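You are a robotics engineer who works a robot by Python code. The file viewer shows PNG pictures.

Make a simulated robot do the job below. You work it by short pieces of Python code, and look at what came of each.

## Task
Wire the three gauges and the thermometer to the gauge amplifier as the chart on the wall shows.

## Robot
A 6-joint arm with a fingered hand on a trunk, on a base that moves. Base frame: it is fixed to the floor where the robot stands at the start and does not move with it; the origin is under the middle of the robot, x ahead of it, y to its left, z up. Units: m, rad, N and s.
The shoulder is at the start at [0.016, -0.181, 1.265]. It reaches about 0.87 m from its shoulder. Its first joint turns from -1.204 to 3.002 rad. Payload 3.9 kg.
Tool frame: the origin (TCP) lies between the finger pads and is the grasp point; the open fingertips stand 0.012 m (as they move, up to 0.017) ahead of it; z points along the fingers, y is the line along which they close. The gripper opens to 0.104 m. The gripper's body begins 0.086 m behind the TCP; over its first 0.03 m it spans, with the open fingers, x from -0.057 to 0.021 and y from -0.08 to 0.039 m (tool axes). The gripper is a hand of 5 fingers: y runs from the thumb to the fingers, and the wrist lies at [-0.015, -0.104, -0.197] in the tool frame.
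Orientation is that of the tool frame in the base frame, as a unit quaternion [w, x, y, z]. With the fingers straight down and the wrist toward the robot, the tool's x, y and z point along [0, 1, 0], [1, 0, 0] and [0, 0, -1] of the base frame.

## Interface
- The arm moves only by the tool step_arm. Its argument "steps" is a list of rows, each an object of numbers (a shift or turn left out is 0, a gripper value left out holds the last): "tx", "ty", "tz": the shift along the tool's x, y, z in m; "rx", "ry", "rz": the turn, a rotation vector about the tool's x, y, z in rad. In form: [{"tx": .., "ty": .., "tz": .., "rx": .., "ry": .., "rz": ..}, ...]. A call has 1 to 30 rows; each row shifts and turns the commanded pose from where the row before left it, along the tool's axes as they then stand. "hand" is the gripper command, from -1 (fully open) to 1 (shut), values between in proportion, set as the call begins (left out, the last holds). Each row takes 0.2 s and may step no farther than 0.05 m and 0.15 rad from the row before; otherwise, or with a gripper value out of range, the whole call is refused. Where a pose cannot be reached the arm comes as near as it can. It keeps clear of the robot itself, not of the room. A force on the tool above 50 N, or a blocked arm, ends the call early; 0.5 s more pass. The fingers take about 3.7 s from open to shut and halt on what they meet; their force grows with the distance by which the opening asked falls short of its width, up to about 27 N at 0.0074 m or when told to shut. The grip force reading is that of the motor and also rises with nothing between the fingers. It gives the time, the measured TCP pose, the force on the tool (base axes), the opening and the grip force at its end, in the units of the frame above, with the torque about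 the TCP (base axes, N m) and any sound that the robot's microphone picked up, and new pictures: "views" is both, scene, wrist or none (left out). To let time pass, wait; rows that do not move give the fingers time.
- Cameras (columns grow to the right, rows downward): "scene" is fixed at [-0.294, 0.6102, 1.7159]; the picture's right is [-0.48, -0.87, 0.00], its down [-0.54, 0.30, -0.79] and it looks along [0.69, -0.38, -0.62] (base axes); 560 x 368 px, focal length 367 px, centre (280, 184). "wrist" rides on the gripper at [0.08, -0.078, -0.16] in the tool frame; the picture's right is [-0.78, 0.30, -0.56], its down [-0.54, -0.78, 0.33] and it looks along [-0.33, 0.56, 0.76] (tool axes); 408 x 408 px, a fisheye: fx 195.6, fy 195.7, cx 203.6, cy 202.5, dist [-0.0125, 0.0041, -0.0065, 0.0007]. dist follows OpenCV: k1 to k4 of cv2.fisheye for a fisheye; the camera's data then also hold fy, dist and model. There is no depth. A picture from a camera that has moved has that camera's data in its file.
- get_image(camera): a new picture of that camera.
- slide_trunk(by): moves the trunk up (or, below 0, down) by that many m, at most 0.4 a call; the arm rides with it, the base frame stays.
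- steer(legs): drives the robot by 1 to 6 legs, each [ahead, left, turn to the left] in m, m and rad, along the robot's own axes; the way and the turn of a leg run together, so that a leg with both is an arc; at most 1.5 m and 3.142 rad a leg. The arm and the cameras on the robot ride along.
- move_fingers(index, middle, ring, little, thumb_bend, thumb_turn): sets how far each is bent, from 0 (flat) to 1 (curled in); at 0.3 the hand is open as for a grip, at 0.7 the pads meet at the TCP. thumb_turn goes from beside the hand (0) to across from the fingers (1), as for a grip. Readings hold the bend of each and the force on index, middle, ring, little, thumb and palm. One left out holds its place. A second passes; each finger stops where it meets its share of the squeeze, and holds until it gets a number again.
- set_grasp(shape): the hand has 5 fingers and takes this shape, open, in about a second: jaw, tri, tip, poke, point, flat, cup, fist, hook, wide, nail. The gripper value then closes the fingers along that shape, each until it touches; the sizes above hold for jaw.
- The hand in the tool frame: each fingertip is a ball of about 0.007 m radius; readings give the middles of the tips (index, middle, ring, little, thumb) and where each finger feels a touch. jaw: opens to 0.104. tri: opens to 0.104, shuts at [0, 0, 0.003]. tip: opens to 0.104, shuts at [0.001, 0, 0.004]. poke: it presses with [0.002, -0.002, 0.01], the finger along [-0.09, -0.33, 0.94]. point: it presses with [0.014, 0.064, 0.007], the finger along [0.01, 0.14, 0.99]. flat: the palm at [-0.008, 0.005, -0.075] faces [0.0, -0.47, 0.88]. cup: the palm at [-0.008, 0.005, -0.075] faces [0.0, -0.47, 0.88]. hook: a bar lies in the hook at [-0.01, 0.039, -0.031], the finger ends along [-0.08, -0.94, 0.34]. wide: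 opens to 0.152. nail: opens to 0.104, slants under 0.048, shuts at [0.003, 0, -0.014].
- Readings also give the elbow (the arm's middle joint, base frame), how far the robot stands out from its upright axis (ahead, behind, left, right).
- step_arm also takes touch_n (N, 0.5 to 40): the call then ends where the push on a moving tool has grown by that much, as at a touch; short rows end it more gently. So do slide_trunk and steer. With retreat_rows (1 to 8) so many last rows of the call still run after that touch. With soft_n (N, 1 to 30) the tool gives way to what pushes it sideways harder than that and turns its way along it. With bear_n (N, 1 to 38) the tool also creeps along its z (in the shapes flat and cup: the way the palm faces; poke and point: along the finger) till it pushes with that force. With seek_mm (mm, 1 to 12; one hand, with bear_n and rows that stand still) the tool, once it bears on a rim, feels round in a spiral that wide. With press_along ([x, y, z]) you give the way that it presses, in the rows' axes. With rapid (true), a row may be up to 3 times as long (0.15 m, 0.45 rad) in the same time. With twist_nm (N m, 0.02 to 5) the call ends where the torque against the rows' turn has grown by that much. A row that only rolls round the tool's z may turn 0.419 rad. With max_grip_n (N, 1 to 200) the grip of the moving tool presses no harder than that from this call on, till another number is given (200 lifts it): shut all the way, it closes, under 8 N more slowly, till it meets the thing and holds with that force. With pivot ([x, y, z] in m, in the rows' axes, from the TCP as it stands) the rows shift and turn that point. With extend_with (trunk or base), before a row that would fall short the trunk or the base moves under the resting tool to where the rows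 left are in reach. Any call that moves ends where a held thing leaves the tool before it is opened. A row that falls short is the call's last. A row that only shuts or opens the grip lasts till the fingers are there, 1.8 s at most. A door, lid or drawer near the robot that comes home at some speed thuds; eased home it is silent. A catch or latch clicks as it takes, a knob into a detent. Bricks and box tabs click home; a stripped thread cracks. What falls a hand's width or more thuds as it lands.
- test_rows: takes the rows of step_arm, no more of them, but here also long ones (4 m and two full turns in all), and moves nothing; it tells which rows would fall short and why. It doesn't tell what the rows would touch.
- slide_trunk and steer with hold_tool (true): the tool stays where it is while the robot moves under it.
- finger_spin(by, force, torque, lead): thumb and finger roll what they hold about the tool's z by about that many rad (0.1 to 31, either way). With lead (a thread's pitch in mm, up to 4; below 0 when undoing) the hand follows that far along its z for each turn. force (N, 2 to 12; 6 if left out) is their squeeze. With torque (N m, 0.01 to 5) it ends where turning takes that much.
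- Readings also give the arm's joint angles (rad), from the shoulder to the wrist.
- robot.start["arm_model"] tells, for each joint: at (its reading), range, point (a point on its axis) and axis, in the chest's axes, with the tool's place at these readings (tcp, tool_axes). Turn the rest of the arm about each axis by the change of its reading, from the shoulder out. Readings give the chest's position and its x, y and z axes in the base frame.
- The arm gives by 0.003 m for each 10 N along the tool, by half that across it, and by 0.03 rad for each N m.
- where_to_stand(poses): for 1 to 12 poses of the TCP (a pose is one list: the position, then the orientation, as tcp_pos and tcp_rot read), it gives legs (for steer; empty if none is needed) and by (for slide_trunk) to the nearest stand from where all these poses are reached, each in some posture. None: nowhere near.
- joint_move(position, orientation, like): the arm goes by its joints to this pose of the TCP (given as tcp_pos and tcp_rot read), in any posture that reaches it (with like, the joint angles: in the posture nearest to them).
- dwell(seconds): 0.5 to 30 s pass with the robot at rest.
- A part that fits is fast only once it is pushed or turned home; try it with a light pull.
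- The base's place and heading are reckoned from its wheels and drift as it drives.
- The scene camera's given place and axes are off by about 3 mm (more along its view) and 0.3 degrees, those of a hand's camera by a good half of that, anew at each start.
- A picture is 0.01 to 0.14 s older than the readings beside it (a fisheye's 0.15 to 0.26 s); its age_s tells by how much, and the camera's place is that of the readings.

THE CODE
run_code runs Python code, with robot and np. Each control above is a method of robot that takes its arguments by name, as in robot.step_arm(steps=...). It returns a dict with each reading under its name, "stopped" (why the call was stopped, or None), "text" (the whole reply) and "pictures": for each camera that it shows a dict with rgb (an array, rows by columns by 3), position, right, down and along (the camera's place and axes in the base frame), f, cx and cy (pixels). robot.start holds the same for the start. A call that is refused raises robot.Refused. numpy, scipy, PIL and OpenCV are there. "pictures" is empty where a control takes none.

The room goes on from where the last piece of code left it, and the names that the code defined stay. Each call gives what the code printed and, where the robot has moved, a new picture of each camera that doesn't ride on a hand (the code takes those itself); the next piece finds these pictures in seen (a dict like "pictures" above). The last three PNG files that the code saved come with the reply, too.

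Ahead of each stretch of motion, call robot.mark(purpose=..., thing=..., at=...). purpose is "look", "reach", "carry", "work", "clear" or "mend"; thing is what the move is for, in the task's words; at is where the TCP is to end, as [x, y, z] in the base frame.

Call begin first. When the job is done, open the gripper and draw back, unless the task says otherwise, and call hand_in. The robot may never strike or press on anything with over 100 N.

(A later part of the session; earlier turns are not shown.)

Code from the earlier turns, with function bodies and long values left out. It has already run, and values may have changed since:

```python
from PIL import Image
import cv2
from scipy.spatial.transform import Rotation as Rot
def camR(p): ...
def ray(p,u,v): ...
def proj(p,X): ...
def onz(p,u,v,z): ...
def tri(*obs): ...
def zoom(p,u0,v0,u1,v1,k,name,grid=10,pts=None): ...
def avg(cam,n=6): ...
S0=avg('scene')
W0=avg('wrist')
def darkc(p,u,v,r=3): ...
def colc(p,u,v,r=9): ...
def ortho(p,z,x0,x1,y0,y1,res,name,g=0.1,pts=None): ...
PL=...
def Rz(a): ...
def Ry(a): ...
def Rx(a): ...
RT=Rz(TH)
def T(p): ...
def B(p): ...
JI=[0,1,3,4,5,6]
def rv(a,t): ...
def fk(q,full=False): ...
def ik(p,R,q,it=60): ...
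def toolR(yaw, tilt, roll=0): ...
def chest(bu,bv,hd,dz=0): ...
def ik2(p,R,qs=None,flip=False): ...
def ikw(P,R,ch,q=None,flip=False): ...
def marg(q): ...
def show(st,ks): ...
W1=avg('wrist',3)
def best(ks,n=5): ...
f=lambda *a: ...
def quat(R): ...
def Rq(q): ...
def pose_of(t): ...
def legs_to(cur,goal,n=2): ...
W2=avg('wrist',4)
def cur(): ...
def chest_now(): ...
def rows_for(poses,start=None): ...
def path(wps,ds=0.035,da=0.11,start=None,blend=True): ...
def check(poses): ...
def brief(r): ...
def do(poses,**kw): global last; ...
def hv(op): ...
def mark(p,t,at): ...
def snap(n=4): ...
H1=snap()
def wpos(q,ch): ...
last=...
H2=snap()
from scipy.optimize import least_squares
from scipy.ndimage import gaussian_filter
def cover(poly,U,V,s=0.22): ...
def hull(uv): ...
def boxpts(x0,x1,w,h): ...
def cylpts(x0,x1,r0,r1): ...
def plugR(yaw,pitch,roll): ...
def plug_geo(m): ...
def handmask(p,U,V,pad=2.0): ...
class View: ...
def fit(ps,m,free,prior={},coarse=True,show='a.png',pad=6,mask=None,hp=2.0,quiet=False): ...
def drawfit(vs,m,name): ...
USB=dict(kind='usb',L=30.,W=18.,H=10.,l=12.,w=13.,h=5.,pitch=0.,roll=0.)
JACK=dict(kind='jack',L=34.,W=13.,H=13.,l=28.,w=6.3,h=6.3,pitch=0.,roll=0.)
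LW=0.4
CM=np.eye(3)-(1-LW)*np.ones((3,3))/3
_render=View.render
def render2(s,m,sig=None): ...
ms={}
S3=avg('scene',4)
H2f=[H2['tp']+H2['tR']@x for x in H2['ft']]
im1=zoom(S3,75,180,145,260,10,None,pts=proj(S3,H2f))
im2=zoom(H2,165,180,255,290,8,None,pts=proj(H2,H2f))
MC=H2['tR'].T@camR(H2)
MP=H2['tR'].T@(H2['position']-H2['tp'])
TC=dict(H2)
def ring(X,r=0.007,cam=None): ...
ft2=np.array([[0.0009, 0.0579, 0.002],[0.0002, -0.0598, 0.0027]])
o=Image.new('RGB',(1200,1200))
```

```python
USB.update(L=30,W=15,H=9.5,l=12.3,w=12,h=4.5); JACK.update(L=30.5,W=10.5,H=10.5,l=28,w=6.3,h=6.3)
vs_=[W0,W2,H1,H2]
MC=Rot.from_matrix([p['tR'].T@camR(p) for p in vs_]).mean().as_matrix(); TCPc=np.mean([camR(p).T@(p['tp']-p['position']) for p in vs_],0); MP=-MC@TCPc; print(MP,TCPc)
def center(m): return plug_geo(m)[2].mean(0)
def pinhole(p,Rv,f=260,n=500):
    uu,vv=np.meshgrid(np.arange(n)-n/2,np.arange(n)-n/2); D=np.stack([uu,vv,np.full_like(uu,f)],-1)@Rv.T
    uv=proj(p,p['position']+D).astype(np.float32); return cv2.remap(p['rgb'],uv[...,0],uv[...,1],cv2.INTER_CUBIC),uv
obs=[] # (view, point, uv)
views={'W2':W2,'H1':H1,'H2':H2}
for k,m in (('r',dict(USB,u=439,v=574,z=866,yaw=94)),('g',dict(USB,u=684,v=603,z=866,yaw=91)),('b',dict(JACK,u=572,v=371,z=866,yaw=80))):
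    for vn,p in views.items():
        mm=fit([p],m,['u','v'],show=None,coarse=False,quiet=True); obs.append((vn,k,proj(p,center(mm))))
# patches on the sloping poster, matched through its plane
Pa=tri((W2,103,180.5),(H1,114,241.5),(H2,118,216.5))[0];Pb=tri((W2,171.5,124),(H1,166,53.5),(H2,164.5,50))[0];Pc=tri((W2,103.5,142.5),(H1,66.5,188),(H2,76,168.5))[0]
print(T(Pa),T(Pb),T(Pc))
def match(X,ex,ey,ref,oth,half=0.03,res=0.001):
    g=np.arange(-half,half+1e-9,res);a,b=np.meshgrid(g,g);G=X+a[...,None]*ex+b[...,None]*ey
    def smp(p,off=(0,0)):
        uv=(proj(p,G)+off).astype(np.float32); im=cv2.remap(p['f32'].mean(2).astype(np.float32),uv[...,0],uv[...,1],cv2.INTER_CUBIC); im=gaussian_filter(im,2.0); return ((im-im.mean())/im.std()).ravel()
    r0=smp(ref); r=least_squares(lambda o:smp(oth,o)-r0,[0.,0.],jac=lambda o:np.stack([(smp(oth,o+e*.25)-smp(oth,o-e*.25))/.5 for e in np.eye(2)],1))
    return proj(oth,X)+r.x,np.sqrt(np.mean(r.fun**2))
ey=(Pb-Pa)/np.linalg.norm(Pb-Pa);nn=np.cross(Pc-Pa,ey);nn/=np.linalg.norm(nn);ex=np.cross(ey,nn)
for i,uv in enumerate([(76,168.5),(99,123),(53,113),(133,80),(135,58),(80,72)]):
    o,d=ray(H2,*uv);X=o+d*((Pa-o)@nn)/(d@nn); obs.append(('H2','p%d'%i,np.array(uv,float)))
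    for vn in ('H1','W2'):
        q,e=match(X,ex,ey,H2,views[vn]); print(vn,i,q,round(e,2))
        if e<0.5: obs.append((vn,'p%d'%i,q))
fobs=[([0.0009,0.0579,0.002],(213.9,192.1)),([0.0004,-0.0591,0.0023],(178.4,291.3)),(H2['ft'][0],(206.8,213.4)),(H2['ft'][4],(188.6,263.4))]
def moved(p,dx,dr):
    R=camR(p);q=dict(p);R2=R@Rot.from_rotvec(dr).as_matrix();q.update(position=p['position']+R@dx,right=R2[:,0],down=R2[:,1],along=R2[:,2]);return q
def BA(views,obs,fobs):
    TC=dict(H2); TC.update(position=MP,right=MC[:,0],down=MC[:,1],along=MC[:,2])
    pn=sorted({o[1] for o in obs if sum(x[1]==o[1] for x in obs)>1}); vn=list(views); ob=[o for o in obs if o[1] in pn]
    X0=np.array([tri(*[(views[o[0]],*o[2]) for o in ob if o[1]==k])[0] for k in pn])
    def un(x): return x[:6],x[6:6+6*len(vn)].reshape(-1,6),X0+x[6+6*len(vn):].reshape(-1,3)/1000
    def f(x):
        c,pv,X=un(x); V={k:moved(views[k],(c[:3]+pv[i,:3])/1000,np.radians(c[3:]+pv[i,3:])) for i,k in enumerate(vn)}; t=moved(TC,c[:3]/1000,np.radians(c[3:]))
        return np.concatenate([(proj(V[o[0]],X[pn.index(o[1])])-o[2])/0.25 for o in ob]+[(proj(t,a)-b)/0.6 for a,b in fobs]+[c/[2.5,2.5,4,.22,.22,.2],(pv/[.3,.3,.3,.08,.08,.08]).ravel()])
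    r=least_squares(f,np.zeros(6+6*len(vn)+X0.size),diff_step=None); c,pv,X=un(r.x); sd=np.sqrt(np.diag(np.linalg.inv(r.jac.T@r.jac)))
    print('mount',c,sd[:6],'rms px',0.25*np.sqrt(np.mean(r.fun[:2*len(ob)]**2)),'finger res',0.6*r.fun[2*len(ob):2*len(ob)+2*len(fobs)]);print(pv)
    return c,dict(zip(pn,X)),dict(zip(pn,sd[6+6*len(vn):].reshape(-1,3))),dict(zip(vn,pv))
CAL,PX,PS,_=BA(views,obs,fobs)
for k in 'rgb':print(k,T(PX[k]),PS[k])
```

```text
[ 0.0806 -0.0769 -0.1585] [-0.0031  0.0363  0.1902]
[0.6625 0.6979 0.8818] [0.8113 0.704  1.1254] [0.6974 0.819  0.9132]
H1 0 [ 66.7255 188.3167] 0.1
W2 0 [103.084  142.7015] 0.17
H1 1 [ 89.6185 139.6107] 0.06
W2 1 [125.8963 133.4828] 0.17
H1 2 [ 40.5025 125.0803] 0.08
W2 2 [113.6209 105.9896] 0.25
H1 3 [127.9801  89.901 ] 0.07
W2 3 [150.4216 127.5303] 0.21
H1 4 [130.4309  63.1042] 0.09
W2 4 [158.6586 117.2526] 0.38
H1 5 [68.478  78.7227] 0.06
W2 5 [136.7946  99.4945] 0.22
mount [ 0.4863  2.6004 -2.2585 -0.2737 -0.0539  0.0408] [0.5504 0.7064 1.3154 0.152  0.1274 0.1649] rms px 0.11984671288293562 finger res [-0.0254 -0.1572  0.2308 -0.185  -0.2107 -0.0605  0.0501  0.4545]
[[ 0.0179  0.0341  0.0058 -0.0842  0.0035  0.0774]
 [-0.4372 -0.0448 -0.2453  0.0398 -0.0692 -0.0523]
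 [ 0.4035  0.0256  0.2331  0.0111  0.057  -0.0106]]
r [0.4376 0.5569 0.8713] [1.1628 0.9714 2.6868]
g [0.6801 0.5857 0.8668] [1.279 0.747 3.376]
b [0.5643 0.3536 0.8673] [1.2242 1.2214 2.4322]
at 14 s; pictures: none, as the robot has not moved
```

```python
def cal(p): return moved(p,CAL[:3]/1000,np.radians(CAL[3:]))
def snapc(n=4):
    p=snap(n); 
    # fuse the camera's and the tool's readings
    R1=camR(p)@MC.T; p['tR']=Rot.from_matrix([R1,p['tR']]).mean().as_matrix(); p['tp']=(p['tp']+p['position']+camR(p)@TCPc)/2
    p['raw']=dict(p); Rc=p['tR']@MC; p.update(position=p['tp']+p['tR']@MP,right=Rc[:,0],down=Rc[:,1],along=Rc[:,2]); q=cal(p); q['unc']=p; return q
def mid(): ft=np.array(last['fingertips']); return (ft[0]+ft[4])/2
Rg=toolR(91,15); G=B([.6803,.5857,.868])
mark('reach','green lead',G+[0,0,.006])
do(path([(G+B([-0.008,0,0.085])-Rg@mid(),Rg),(G+B([-0.002,0,0.042])-Rg@mid(),Rg)],ds=0.03),hand=hv(0.032))
H3=snapc()
mg=fit([H3],dict(USB,u=680.3,v=600.7,z=868,yaw=91),['u','v','yaw','L','W','H','l','w'],prior={'H':2,'L':2},coarse=False)
zoom(H3,130,170,270,310,8,'b.png')
```

```text
t 16.3 T [0.6791 0.5827 0.9135] yaw/tilt/roll [91.   14.73  0.06] F(T) [-0.6 -0.2  0.4] open 0.0309 ff [0.0, 0.0, 0.1, 0.0, 0.1, 0.0] stop None
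   tips [0.0009 0.0229 0.0035] [-0.0002 -0.0245  0.0034] q [ 0.31  0.3   1.51  0.1  -1.16  0.71]
   > joints allow a turn about the tool's z of: [1.745, -1.745]
{'u': '680.32±0.29', 'v': '599.62±0.34', 'yaw': '91.89±0.89', 'L': '29.41±0.54', 'W': '14.49±0.80', 'H': '8.35±1.73', 'l': '12.79±0.75', 'w': '12.20±1.56'} rms 2.7
at 16 s; pictures: scene, a.png, b.png
```

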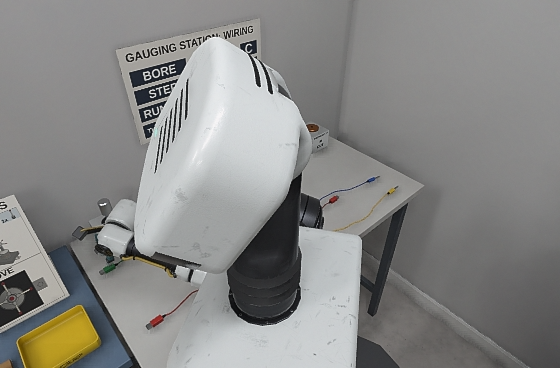

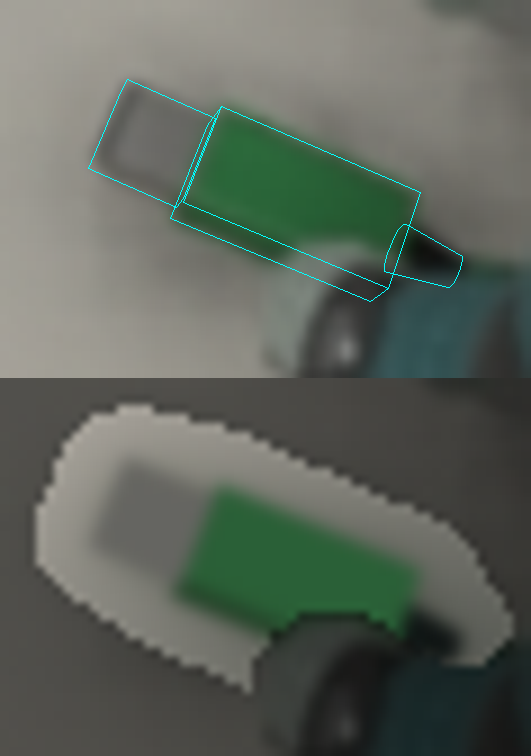

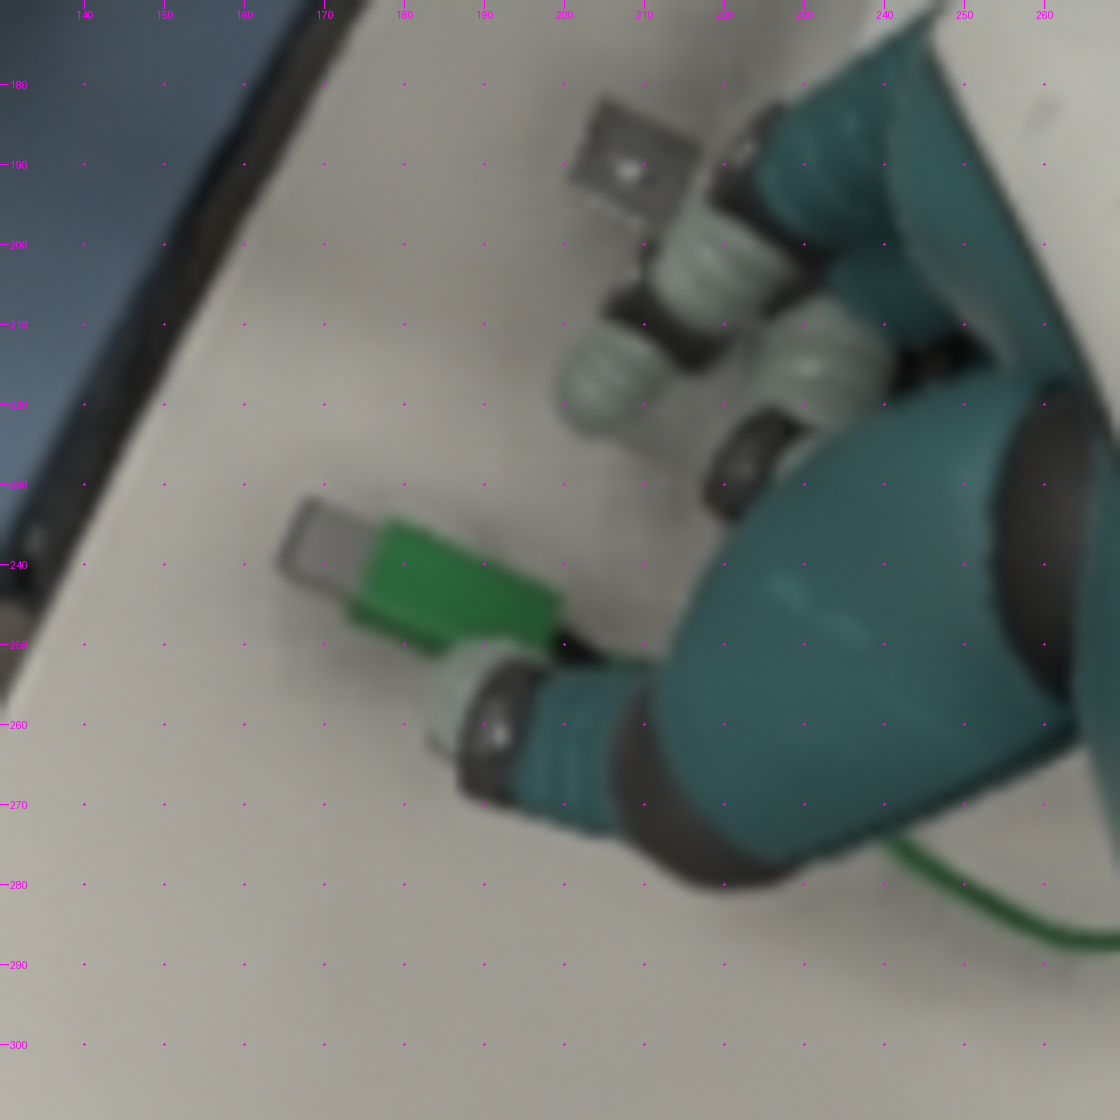

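```python
def line(p0,p1,R,step):
    n=max(1,int(np.ceil(np.linalg.norm(p1-p0)/step-1e-6))); return [(p0+(p1-p0)*(i+1)/n,R) for i in range(n)]
Rg=toolR(91.7,15); at=lambda z:B([.6809,.5846,z])-Rg@mid()
ps_=path([(at(0.876),Rg)],ds=0.008)+line(at(0.876),at(0.863),Rg,0.001)
do(ps_,touch_n=2.5)
H4=snapc(); print('ball z',T(H4['tp']+H4['tR']@H4['ft'][0]),T(H4['tp']+H4['tR']@H4['ft'][4]))
mg=fit([H3,H4,cal(H2),cal(H1)],dict(USB,u=680.3,v=599.6,z=867,yaw=91.7),['u','v','z','yaw','L','W','H','l','w'],prior={'H':2,'L':2},coarse=False)
zoom(H4,130,170,270,310,8,'b.png')
```

```text
t 17.7 T [0.6807 0.5852 0.9007] yaw/tilt/roll [90.86 14.72 -0.09] F(T) [-2.7  0.1 -1.9] open 0.0313 ff [0.0, 3.6, 0.0, 0.1, 0.1, 0.0] stop stopped in row 4: the force on the tool changed by as much as was asked; the commanded pose now lies on the row's line, as far along as the tool got
   tips [0.0009 0.0229 0.0035] [-0.0002 -0.0245  0.0034] q [ 0.31  0.29  1.46  0.08 -1.12  0.71]
   > touch: [-, [-0.0082, 0.0383, -0.037], -, -, -]
   > joints allow a turn about the tool's z of: [1.745, -1.745]
   > stopped in row 4: the force on the tool changed by as much as was asked; the commanded pose now lies on the row's line, as far along as the tool got
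ball z [0.7035 0.5867 0.8981] [0.6562 0.5849 0.8979]
{'u': '678.99±0.62', 'v': '599.97±0.23', 'z': '870.55±1.67', 'yaw': '91.27±0.46', 'L': '28.96±0.39', 'W': '14.51±0.54', 'H': '8.31±1.33', 'l': '12.79±0.42', 'w': '11.62±0.80'} rms 3.0
at 18 s; pictures: scene, b.png
```

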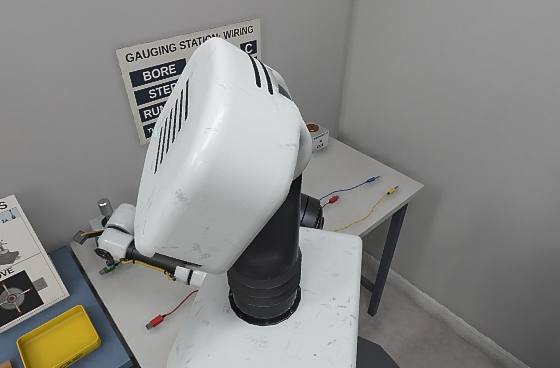

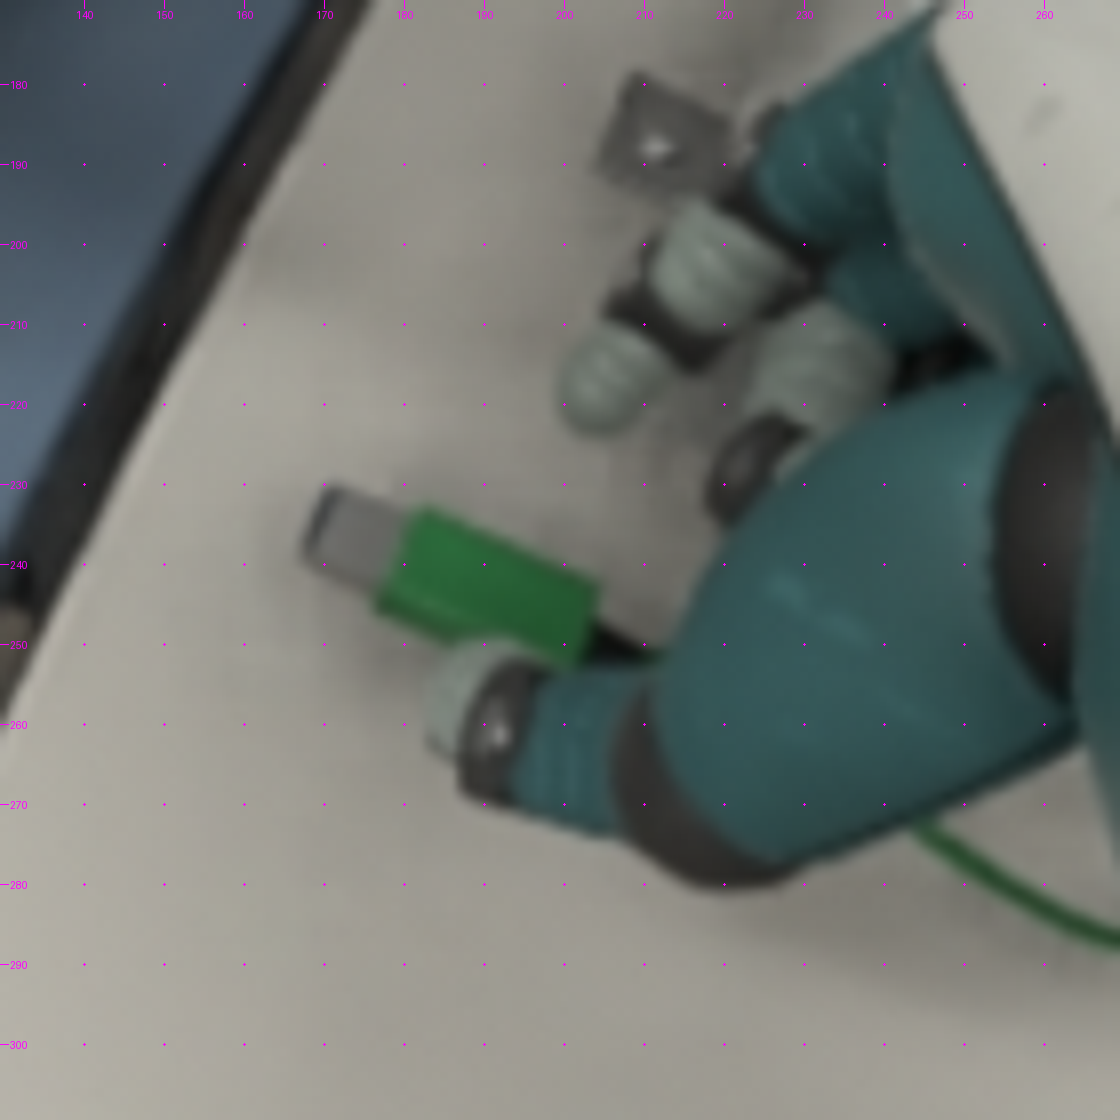

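```python
Rg=toolR(91.5,15); at=lambda z:B([.6752,.5848,z])-Rg@mid()
do(path([(at(0.897),Rg),(at(0.886),Rg)],ds=0.006))
do(line(cur()[0],at(0.876),Rg,0.004)+line(at(0.876),at(0.863),Rg,0.001),touch_n=2.5)
H5=snapc(); print('ball z',T(H5['tp']+H5['tR']@H5['ft'][0]),T(H5['tp']+H5['tR']@H5['ft'][4]))
mg=fit([H3,H4,H5],dict(USB,u=680.3,v=599.6,z=867,yaw=91.7),['u','v','z','yaw','L','W','H','l','w'],prior={'H':2,'L':2},coarse=False)
zoom(H5,130,170,270,310,8,'b.png')
```

```text
t 19.1 T [0.6766 0.583  0.8909] yaw/tilt/roll [91.64 15.19  0.33] F(T) [ 0.5 -0.4  0.3] open 0.0317 ff [0.0, 0.1, 0.1, 0.1, 0.1, 0.0] stop None
   tips [0.0009 0.0229 0.0035] [-0.0002 -0.0245  0.0034] q [ 0.3   0.29  1.46  0.11 -1.09  0.7 ]
   > joints allow a turn about the tool's z of: [1.745, -1.745]
t 22.0 T [0.6763 0.5841 0.8729] yaw/tilt/roll [91.83 14.92  0.09] F(T) [0.1 0.6 0.5] open 0.0352 ff [0.0, 0.1, 0.0, 0.0, 0.1, 0.1] stop stopped in row 12: the force on the tool changed by as much as was asked; the commanded pose now lies on the row's line, as far along as the tool got
   tips [0.0009 0.0229 0.0035] [-0.0001 -0.0236  0.0019] q [ 0.29  0.28  1.4   0.08 -1.03  0.7 ]
   > joints allow a turn about the tool's z of: [1.745, -1.571]
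   > stopped in row 12: the force on the tool changed by as much as was asked; the commanded pose now lies on the row's line, as far along as the tool got
ball z [0.699  0.5865 0.8698] [0.6526 0.5836 0.8712]
{'u': '680.96±0.92', 'v': '599.74±0.26', 'z': '865.78±2.19', 'yaw': '91.93±0.43', 'L': '29.26±0.43', 'W': '14.55±0.48', 'H': '8.79±1.03', 'l': '13.13±0.41', 'w': '11.90±0.79'} rms 3.4
at 22 s; pictures: scene, a.png, b.png
```

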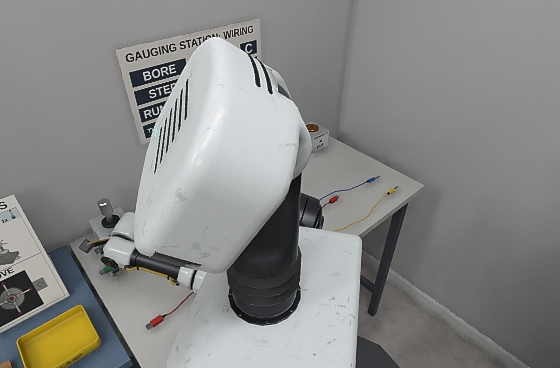

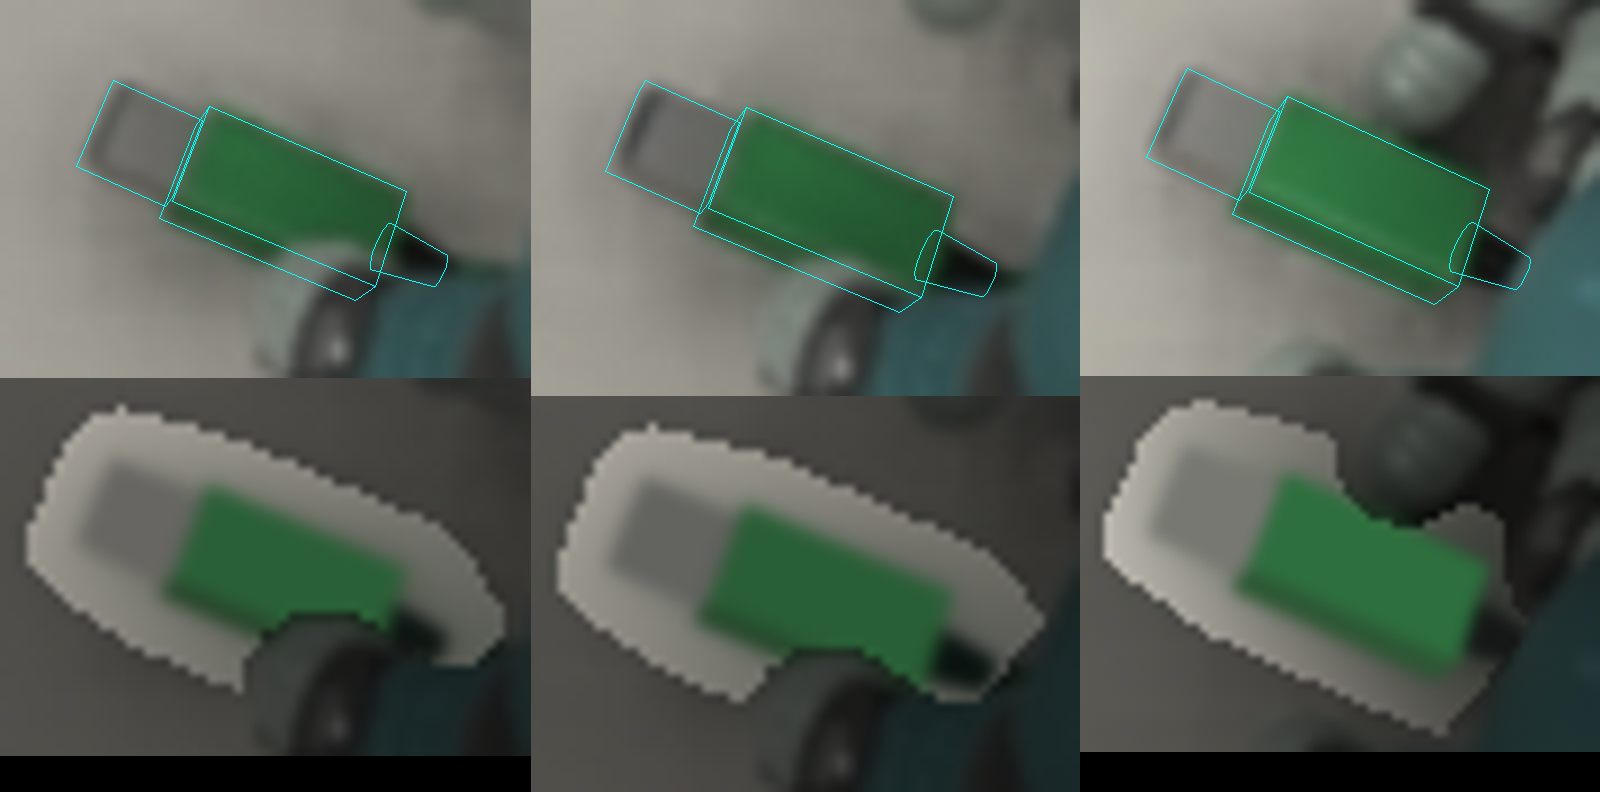

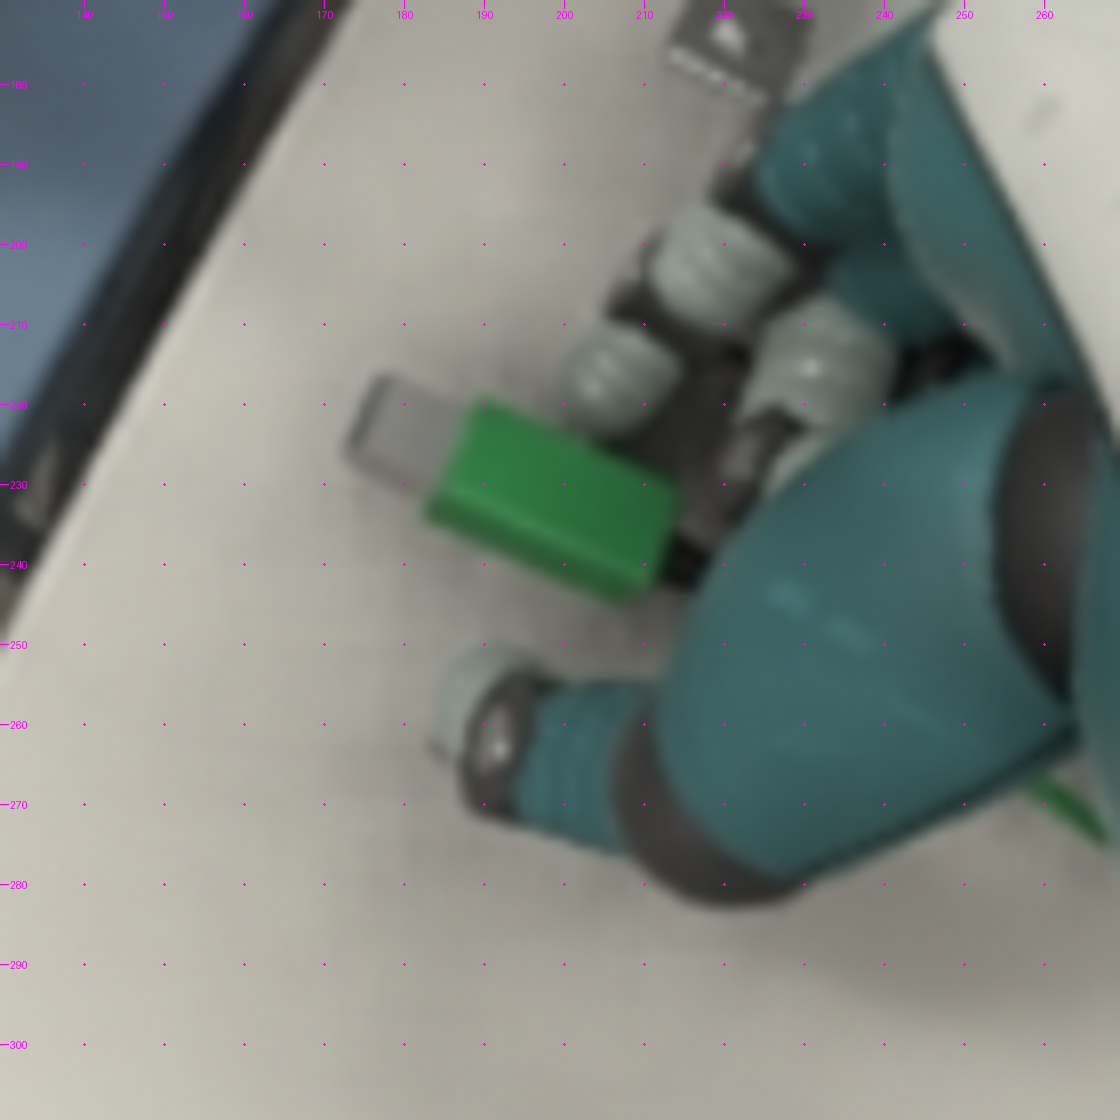

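```python
Z=lambda n:[dict(tx=0.) for i in range(n)]
def along(vT): return [float(x) for x in cur()[1].T@B(vT)]
do(Z(8),hand=1.0,bear_n=3,press_along=along([0,0,-1]),max_grip_n=15)
print(last['bend'],last['finger_force'])
H6=snapc(); print('ball z',T(H6['tp']+H6['tR']@H6['ft'][0]),T(H6['tp']+H6['tR']@H6['ft'][4]))
USB.update(L=29.4,W=14.5,H=8.8,l=13,w=12)
m6=fit([H6],dict(USB,u=677,v=599.7,z=866,yaw=91.9),['u','v','z','yaw','pitch','roll'],prior={'z':1,'pitch':5,'roll':10})
zoom(H6,130,170,270,310,8,'b.png')
```

```text
t 25.6 T [0.6754 0.5827 0.8723] yaw/tilt/roll [91.85 14.9  -0.07] F(T) [0.1 0.3 2. ] open 0.0128 ff [13.2, 0.1, 0.0, 0.0, 14.7, 0.1] stop None
   tips [0.0006 0.0104 0.003 ] [-0.0004 -0.0142  0.0015] q [ 0.29  0.28  1.4   0.09 -1.03  0.7 ]
   > mean force: [-0.58, -0.48, 3.33]
   > touch: [[0.0003, 0.0064, 0.0027], -, -, -, [-0.0002, -0.0094, 0.0031]]
   > joints allow a turn about the tool's z of: [1.571, -1.571]
[0.68, 1.0, 1.0, 1.0, 0.63, 1.0] 14.7
ball z [0.6858 0.5842 0.87  ] [0.6612 0.5821 0.8712]
{'u': '672.54±0.48', 'v': '599.15±0.22', 'z': '865.73±0.94', 'yaw': '96.72±1.46', 'pitch': '2.05±2.43', 'roll': '-1.88±5.17'} rms 3.9
at 26 s; pictures: scene, a.png, b.png
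```

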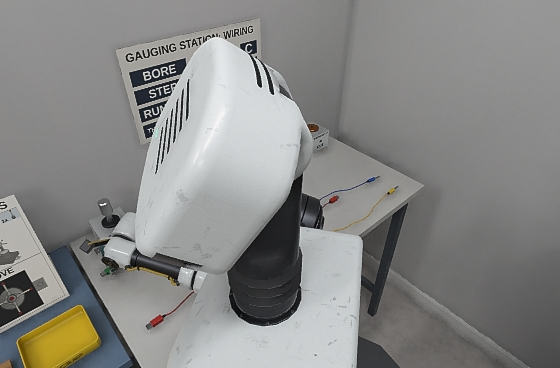

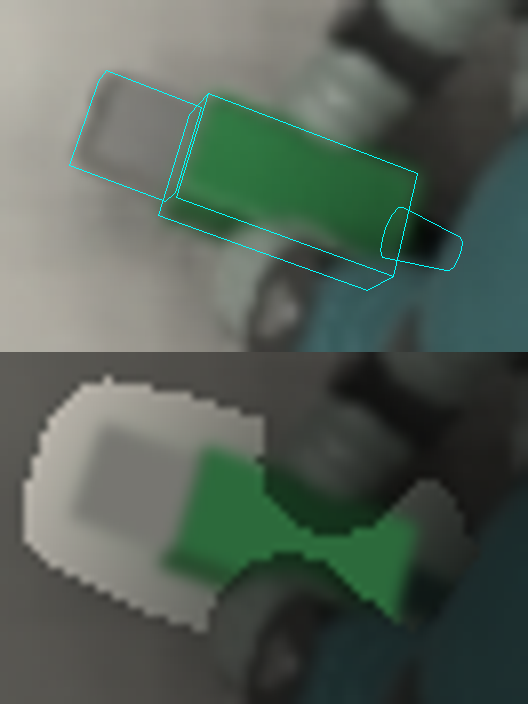

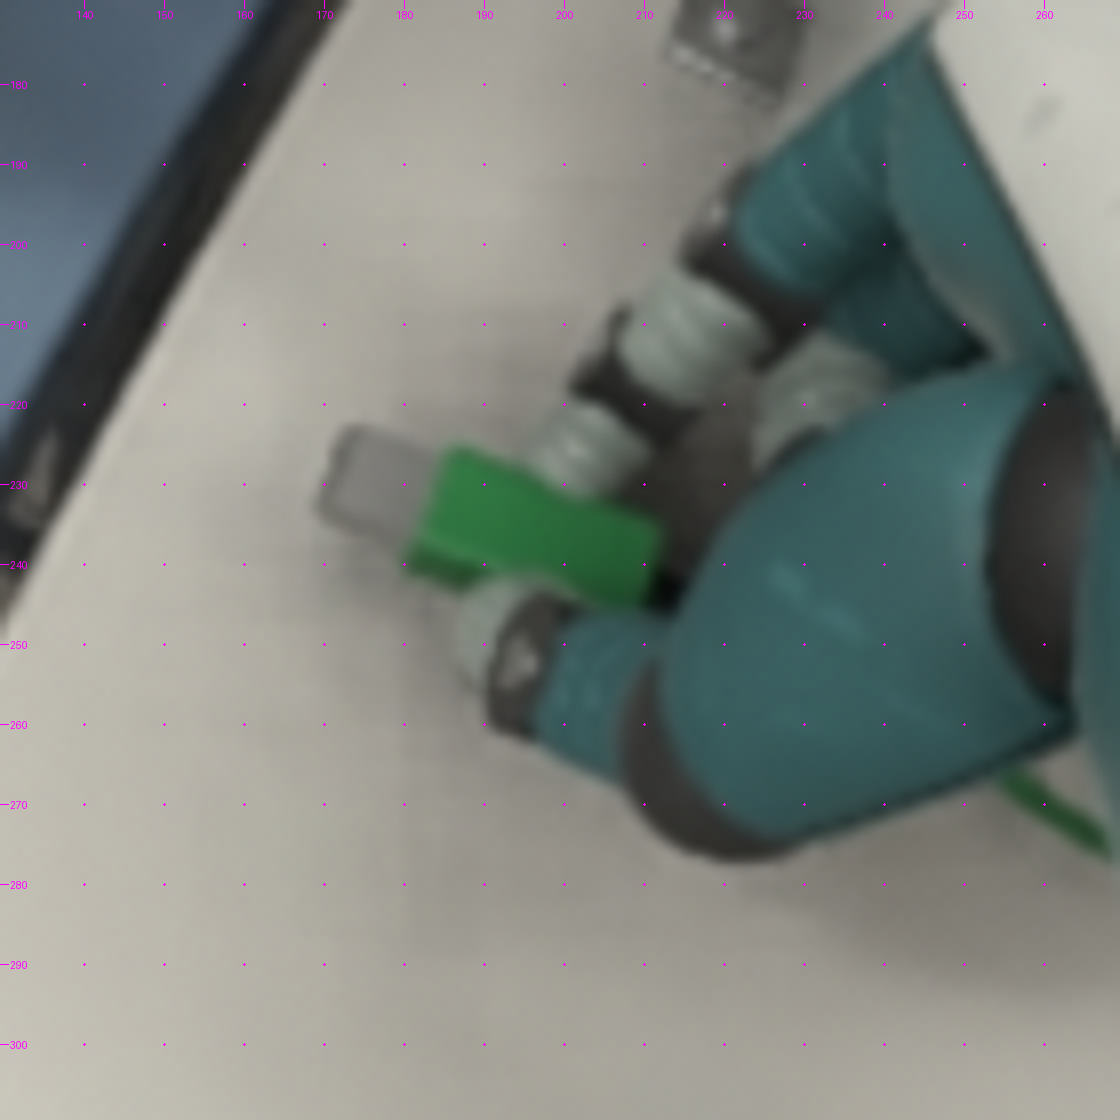

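```python
mark('carry','green lead',B([.70,.012,.905]))
p,R=cur()
do(path([(p+B([-.003,0,.02]),R),(p+B([-.03,-.02,.06]),R)],ds=0.012))
print(last['bend'],last['finger_force'])
H7=snapc()
def to_tool(m,p):
    R,o,*_=plug_geo(m); return p['tR'].T@(o-p['tp']),p['tR'].T@R
def from_tool(g,p,base):
    o=T(p['tp']+p['tR']@g[0])*1000; e=Rot.from_matrix(RT.T@p['tR']@g[1]).as_euler('ZYX',degrees=True)
    return dict(base,u=o[0],v=o[1],z=o[2],yaw=e[0],pitch=-e[1],roll=e[2])
g6=to_tool(m6,H6); m=from_tool(g6,H7,USB);print(m)
m7=fit([H7],m,['u','v','z','yaw','pitch','roll'],prior={'z':2,'pitch':15,'roll':15})
zoom(H7,130,170,270,310,8,'b.png')
```

```text
t 27.8 T [0.6445 0.5629 0.9298] yaw/tilt/roll [91.85 14.9  -0.07] F(T) [ 0.3  0.  -0.5] open 0.0112 ff [12.7, 0.0, 0.0, 0.0, 12.6, 0.0] stop None
   tips [0.0009 0.0103 0.0036] [ 0.0009 -0.0142  0.0023] q [ 0.18  0.35  1.72  0.14 -1.24  0.76]
   > touch: [[0.0009, 0.0062, 0.0038], -, -, -, [0.0008, -0.0091, 0.0027]]
   > joints allow a turn about the tool's z of: [1.745, -2.443]
[0.67, 1.0, 1.0, 1.0, 0.64, 1.0] 14.8
{'kind': 'usb', 'L': 29.4, 'W': 14.5, 'H': 8.8, 'l': 13, 'w': 12, 'h': 4.5, 'pitch': np.float64(2.0304216051019264), 'roll': np.float64(-1.9777534518274793), 'u': np.float64(641.6574558902233), 'v': np.float64(579.2708553819308), 'z': np.float64(923.6628945226045), 'yaw': np.float64(96.63108688137905)}
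{'u': '642.41±0.72', 'v': '579.53±0.26', 'z': '923.86±1.60', 'yaw': '93.48±1.44', 'pitch': '2.37±3.03', 'roll': '3.08±6.94'} rms 3.4
at 28 s; pictures: scene, a.png, b.png
```

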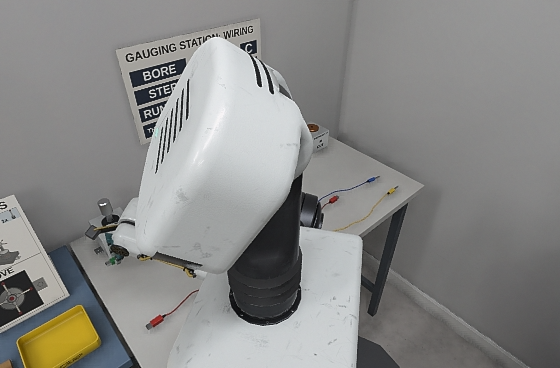

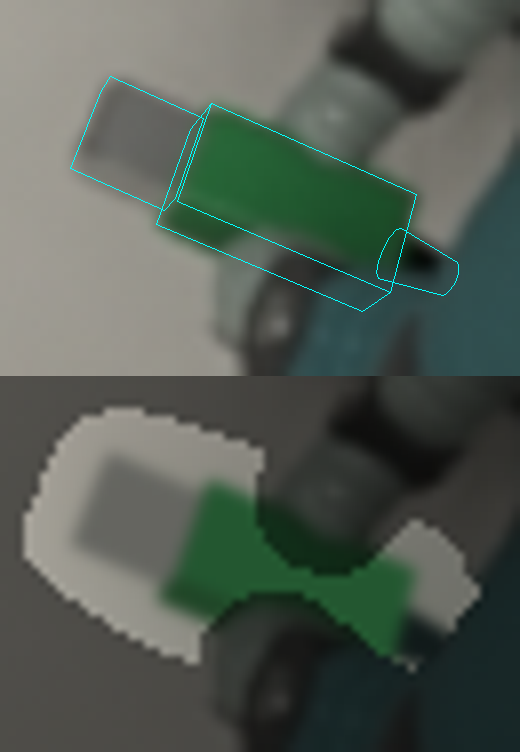

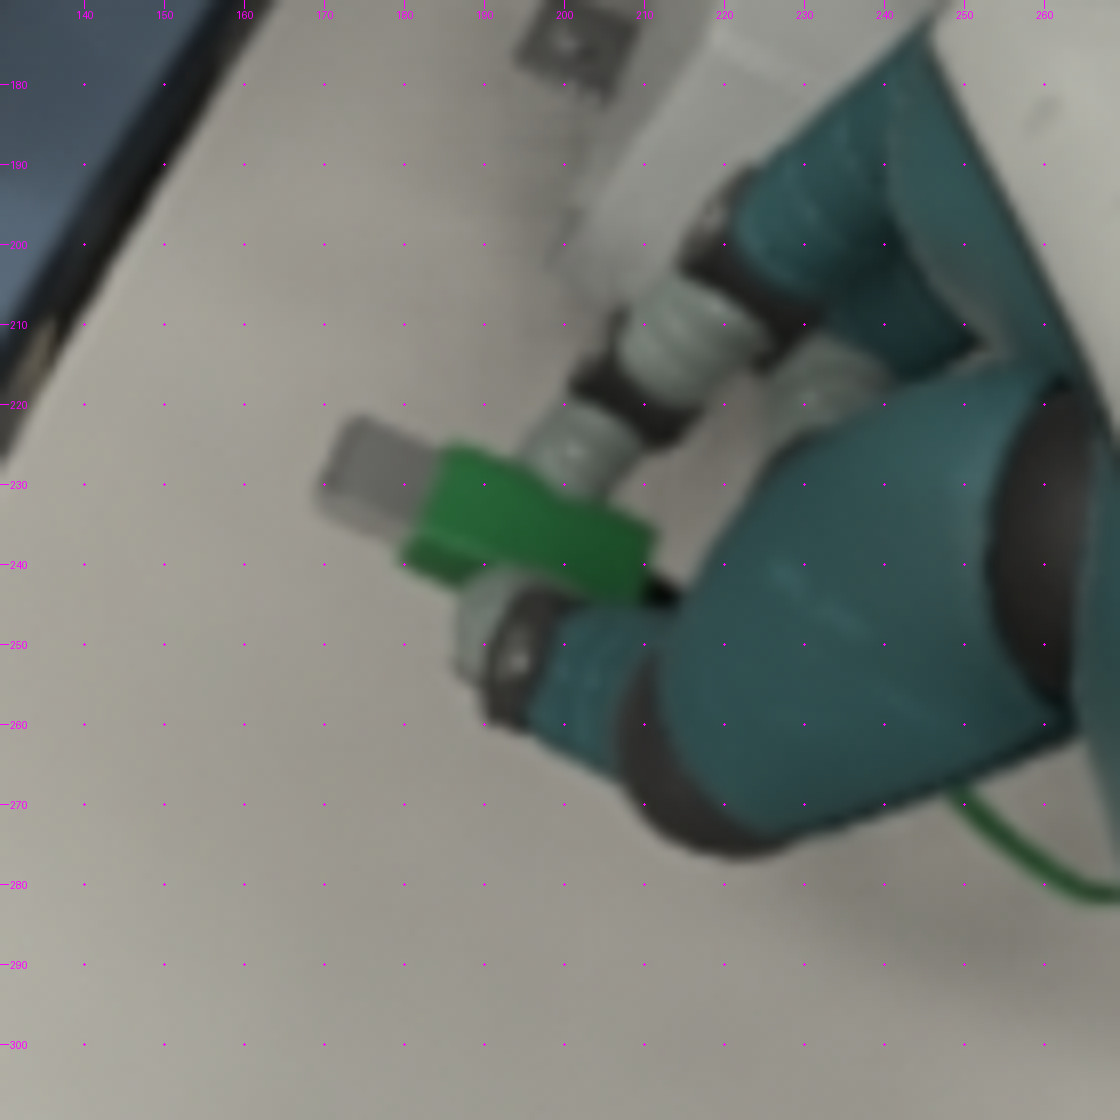

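```python
ps_=path([(B([.635,.42,.955]),toolR(65,15)),(B([.635,.10,.945]),toolR(10,15)),(B([.648,.014,.913]),toolR(0,15))],ds=0.04); check(ps_); t_=robot.test_rows(steps=rows_for(ps_))['text'];print(t_)
if t_.startswith('every row'):
    do(ps_,hand=1.0,max_grip_n=24)
    H8=snapc(); g7=to_tool(m7,H7); m=from_tool(g7,H8,USB);print(m)
    m8=fit([H8],m,['u','v','z','yaw','pitch','roll'],prior={'z':2,'pitch':15,'roll':15})
    zoom(H8,0,0,408,408,3,'w.png',grid=20);zoom(H8,90,140,250,300,7,'b.png')
```

```text
margins [ 0.78  0.73  0.68  0.64  0.61  0.6   0.59  0.6  -1.   -1.   -1.   -1.   -1.   -1.   -1.   -1.   -1.    0.52] end q [-0.64  1.33  1.24  0.74 -1.01  2.4 ]
would fall short: row 9, 10, 11, 12, 13 (row 9: the arm can't take that pose from this posture; short by 0.021 m and 0.052 rad; another posture of the arm reaches the last pose; with extend_with the robot looks for a place from which the rows are in reach)
fingertips at the last pose, as now bent (base frame): [[0.634, 0.145, 0.909], [0.605, 0.152, 0.967], [0.588, 0.149, 0.97], [0.575, 0.147, 0.971], [0.628, 0.168, 0.911]]
at 28 s; pictures: scene
```

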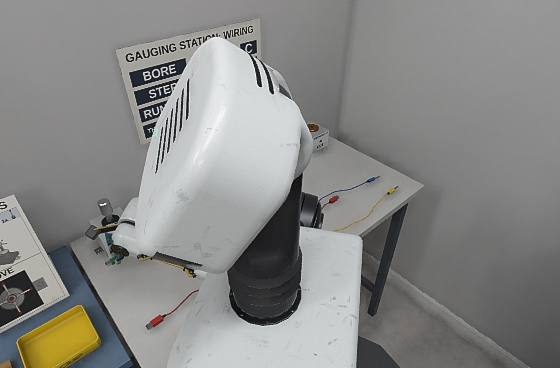

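```python
def check(poses,ch=None,q=None,quiet=False):
    ch=ch or chest_now(); q=np.array(last['joint angles']) if q is None else q; Q=[];E=[]
    for P,R in poses:
        q,e=ik(ch[1].T@(P-ch[0]),ch[1].T@R,q); Q.append(q[JI]);E.append(e)
    Q=np.array(Q)
    if not quiet: print('err %.4f'%max(E),'min',np.round(Q.min(0),2),'max',np.round(Q.max(0),2),'end',np.round(Q[-1],2),'step %.2f'%(np.abs(np.diff(Q,axis=0)).max() if len(Q)>1 else 0))
    return max(E),Q
def ok(poses):
    check(poses); t_=robot.test_rows(steps=rows_for(poses))['text'].split('\n')[0];print(t_);return t_.startswith('every row')
for wp in ([([.65,.40,.92],35),([.662,.2,.91],3),([.662,.014,.91],0)],[([.65,.40,.92],50),([.67,.2,.905],8),([.67,.014,.91],0)]):
    ps_=path([(B(a),toolR(y,15)) for a,y in wp],ds=0.04); ok(ps_)
```

```text
err 0.0001 min [-0.38  0.37  1.1  -0.16 -1.57  0.8 ] max [ 0.17  1.18  1.74  0.6  -1.08  2.31] end [-0.36  1.18  1.1   0.6  -1.08  2.2 ] step 0.11
every row is in reach
err 0.0001 min [-0.31  0.37  1.04 -0.01 -1.46  0.81] max [ 0.16  1.14  1.76  0.55 -1.1   2.24] end [-0.26  1.13  1.04  0.55 -1.1   2.13] step 0.12
every row is in reach
at 28 s; pictures: scene
```

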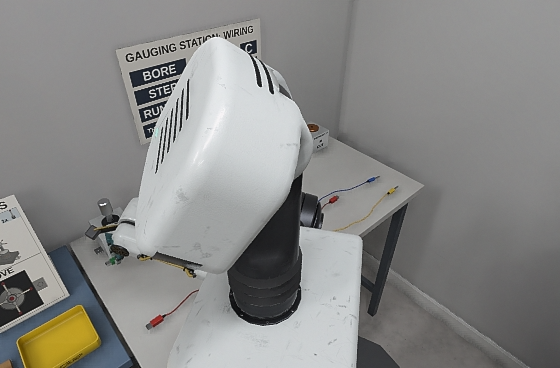

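```python
ps_=path([(B(a),toolR(y,15)) for a,y in [([.648,.40,.92],35),([.66,.2,.91],3),([.66,.016,.909],0)]],ds=0.04)
if ok(ps_):
    do(ps_,hand=1.0,max_grip_n=24)
    H8=snapc(); g7=to_tool(m7,H7); m=from_tool(g7,H8,USB);print(m)
    m8=fit([H8],m,['u','v','z','yaw','pitch','roll'],prior={'z':2,'pitch':15,'roll':15})
    zoom(H8,0,0,408,408,3,'w.png',grid=20);zoom(H8,90,140,250,300,7,'b.png')
```

```text
err 0.0001 min [-0.4   0.37  1.12 -0.16 -1.57  0.8 ] max [ 0.17  1.19  1.74  0.61 -1.08  2.33] end [-0.38  1.18  1.12  0.61 -1.08  2.22] step 0.12
every row is in reach
t 32.7 T [0.6585 0.0131 0.9072] yaw/tilt/roll [-0.23 15.13 -0.01] F(T) [-0.5  0.4  0.2] open 0.0089 ff [21.9, 0.1, 0.1, 0.0, 22.1, 0.0] stop None
   tips [0.0009 0.0103 0.0036] [ 0.0006 -0.0132  0.0022] q [-0.44  1.22  1.16  0.63 -1.08  2.27]
   > touch: [[0.0013, 0.0065, 0.0043], -, -, -, [0.0002, -0.009, 0.0027]]
   > joints allow a turn about the tool's z of: [0.524, -0.349]
{'kind': 'usb', 'L': 29.4, 'W': 14.5, 'H': 8.8, 'l': 13, 'w': 12, 'h': 4.5, 'pitch': np.float64(2.677914567504738), 'roll': np.float64(3.2073878475310864), 'u': np.float64(676.5599405750576), 'v': np.float64(15.486841527721333), 'z': np.float64(900.0903267419804), 'yaw': np.float64(1.5001285746106525)}
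{'u': '676.28±0.30', 'v': '15.89±0.81', 'z': '900.97±1.74', 'yaw': '2.44±1.21', 'pitch': '2.72±2.47', 'roll': '12.99±6.48'} rms 4.5
at 33 s; pictures: scene, a.png, w.png, b.png
```

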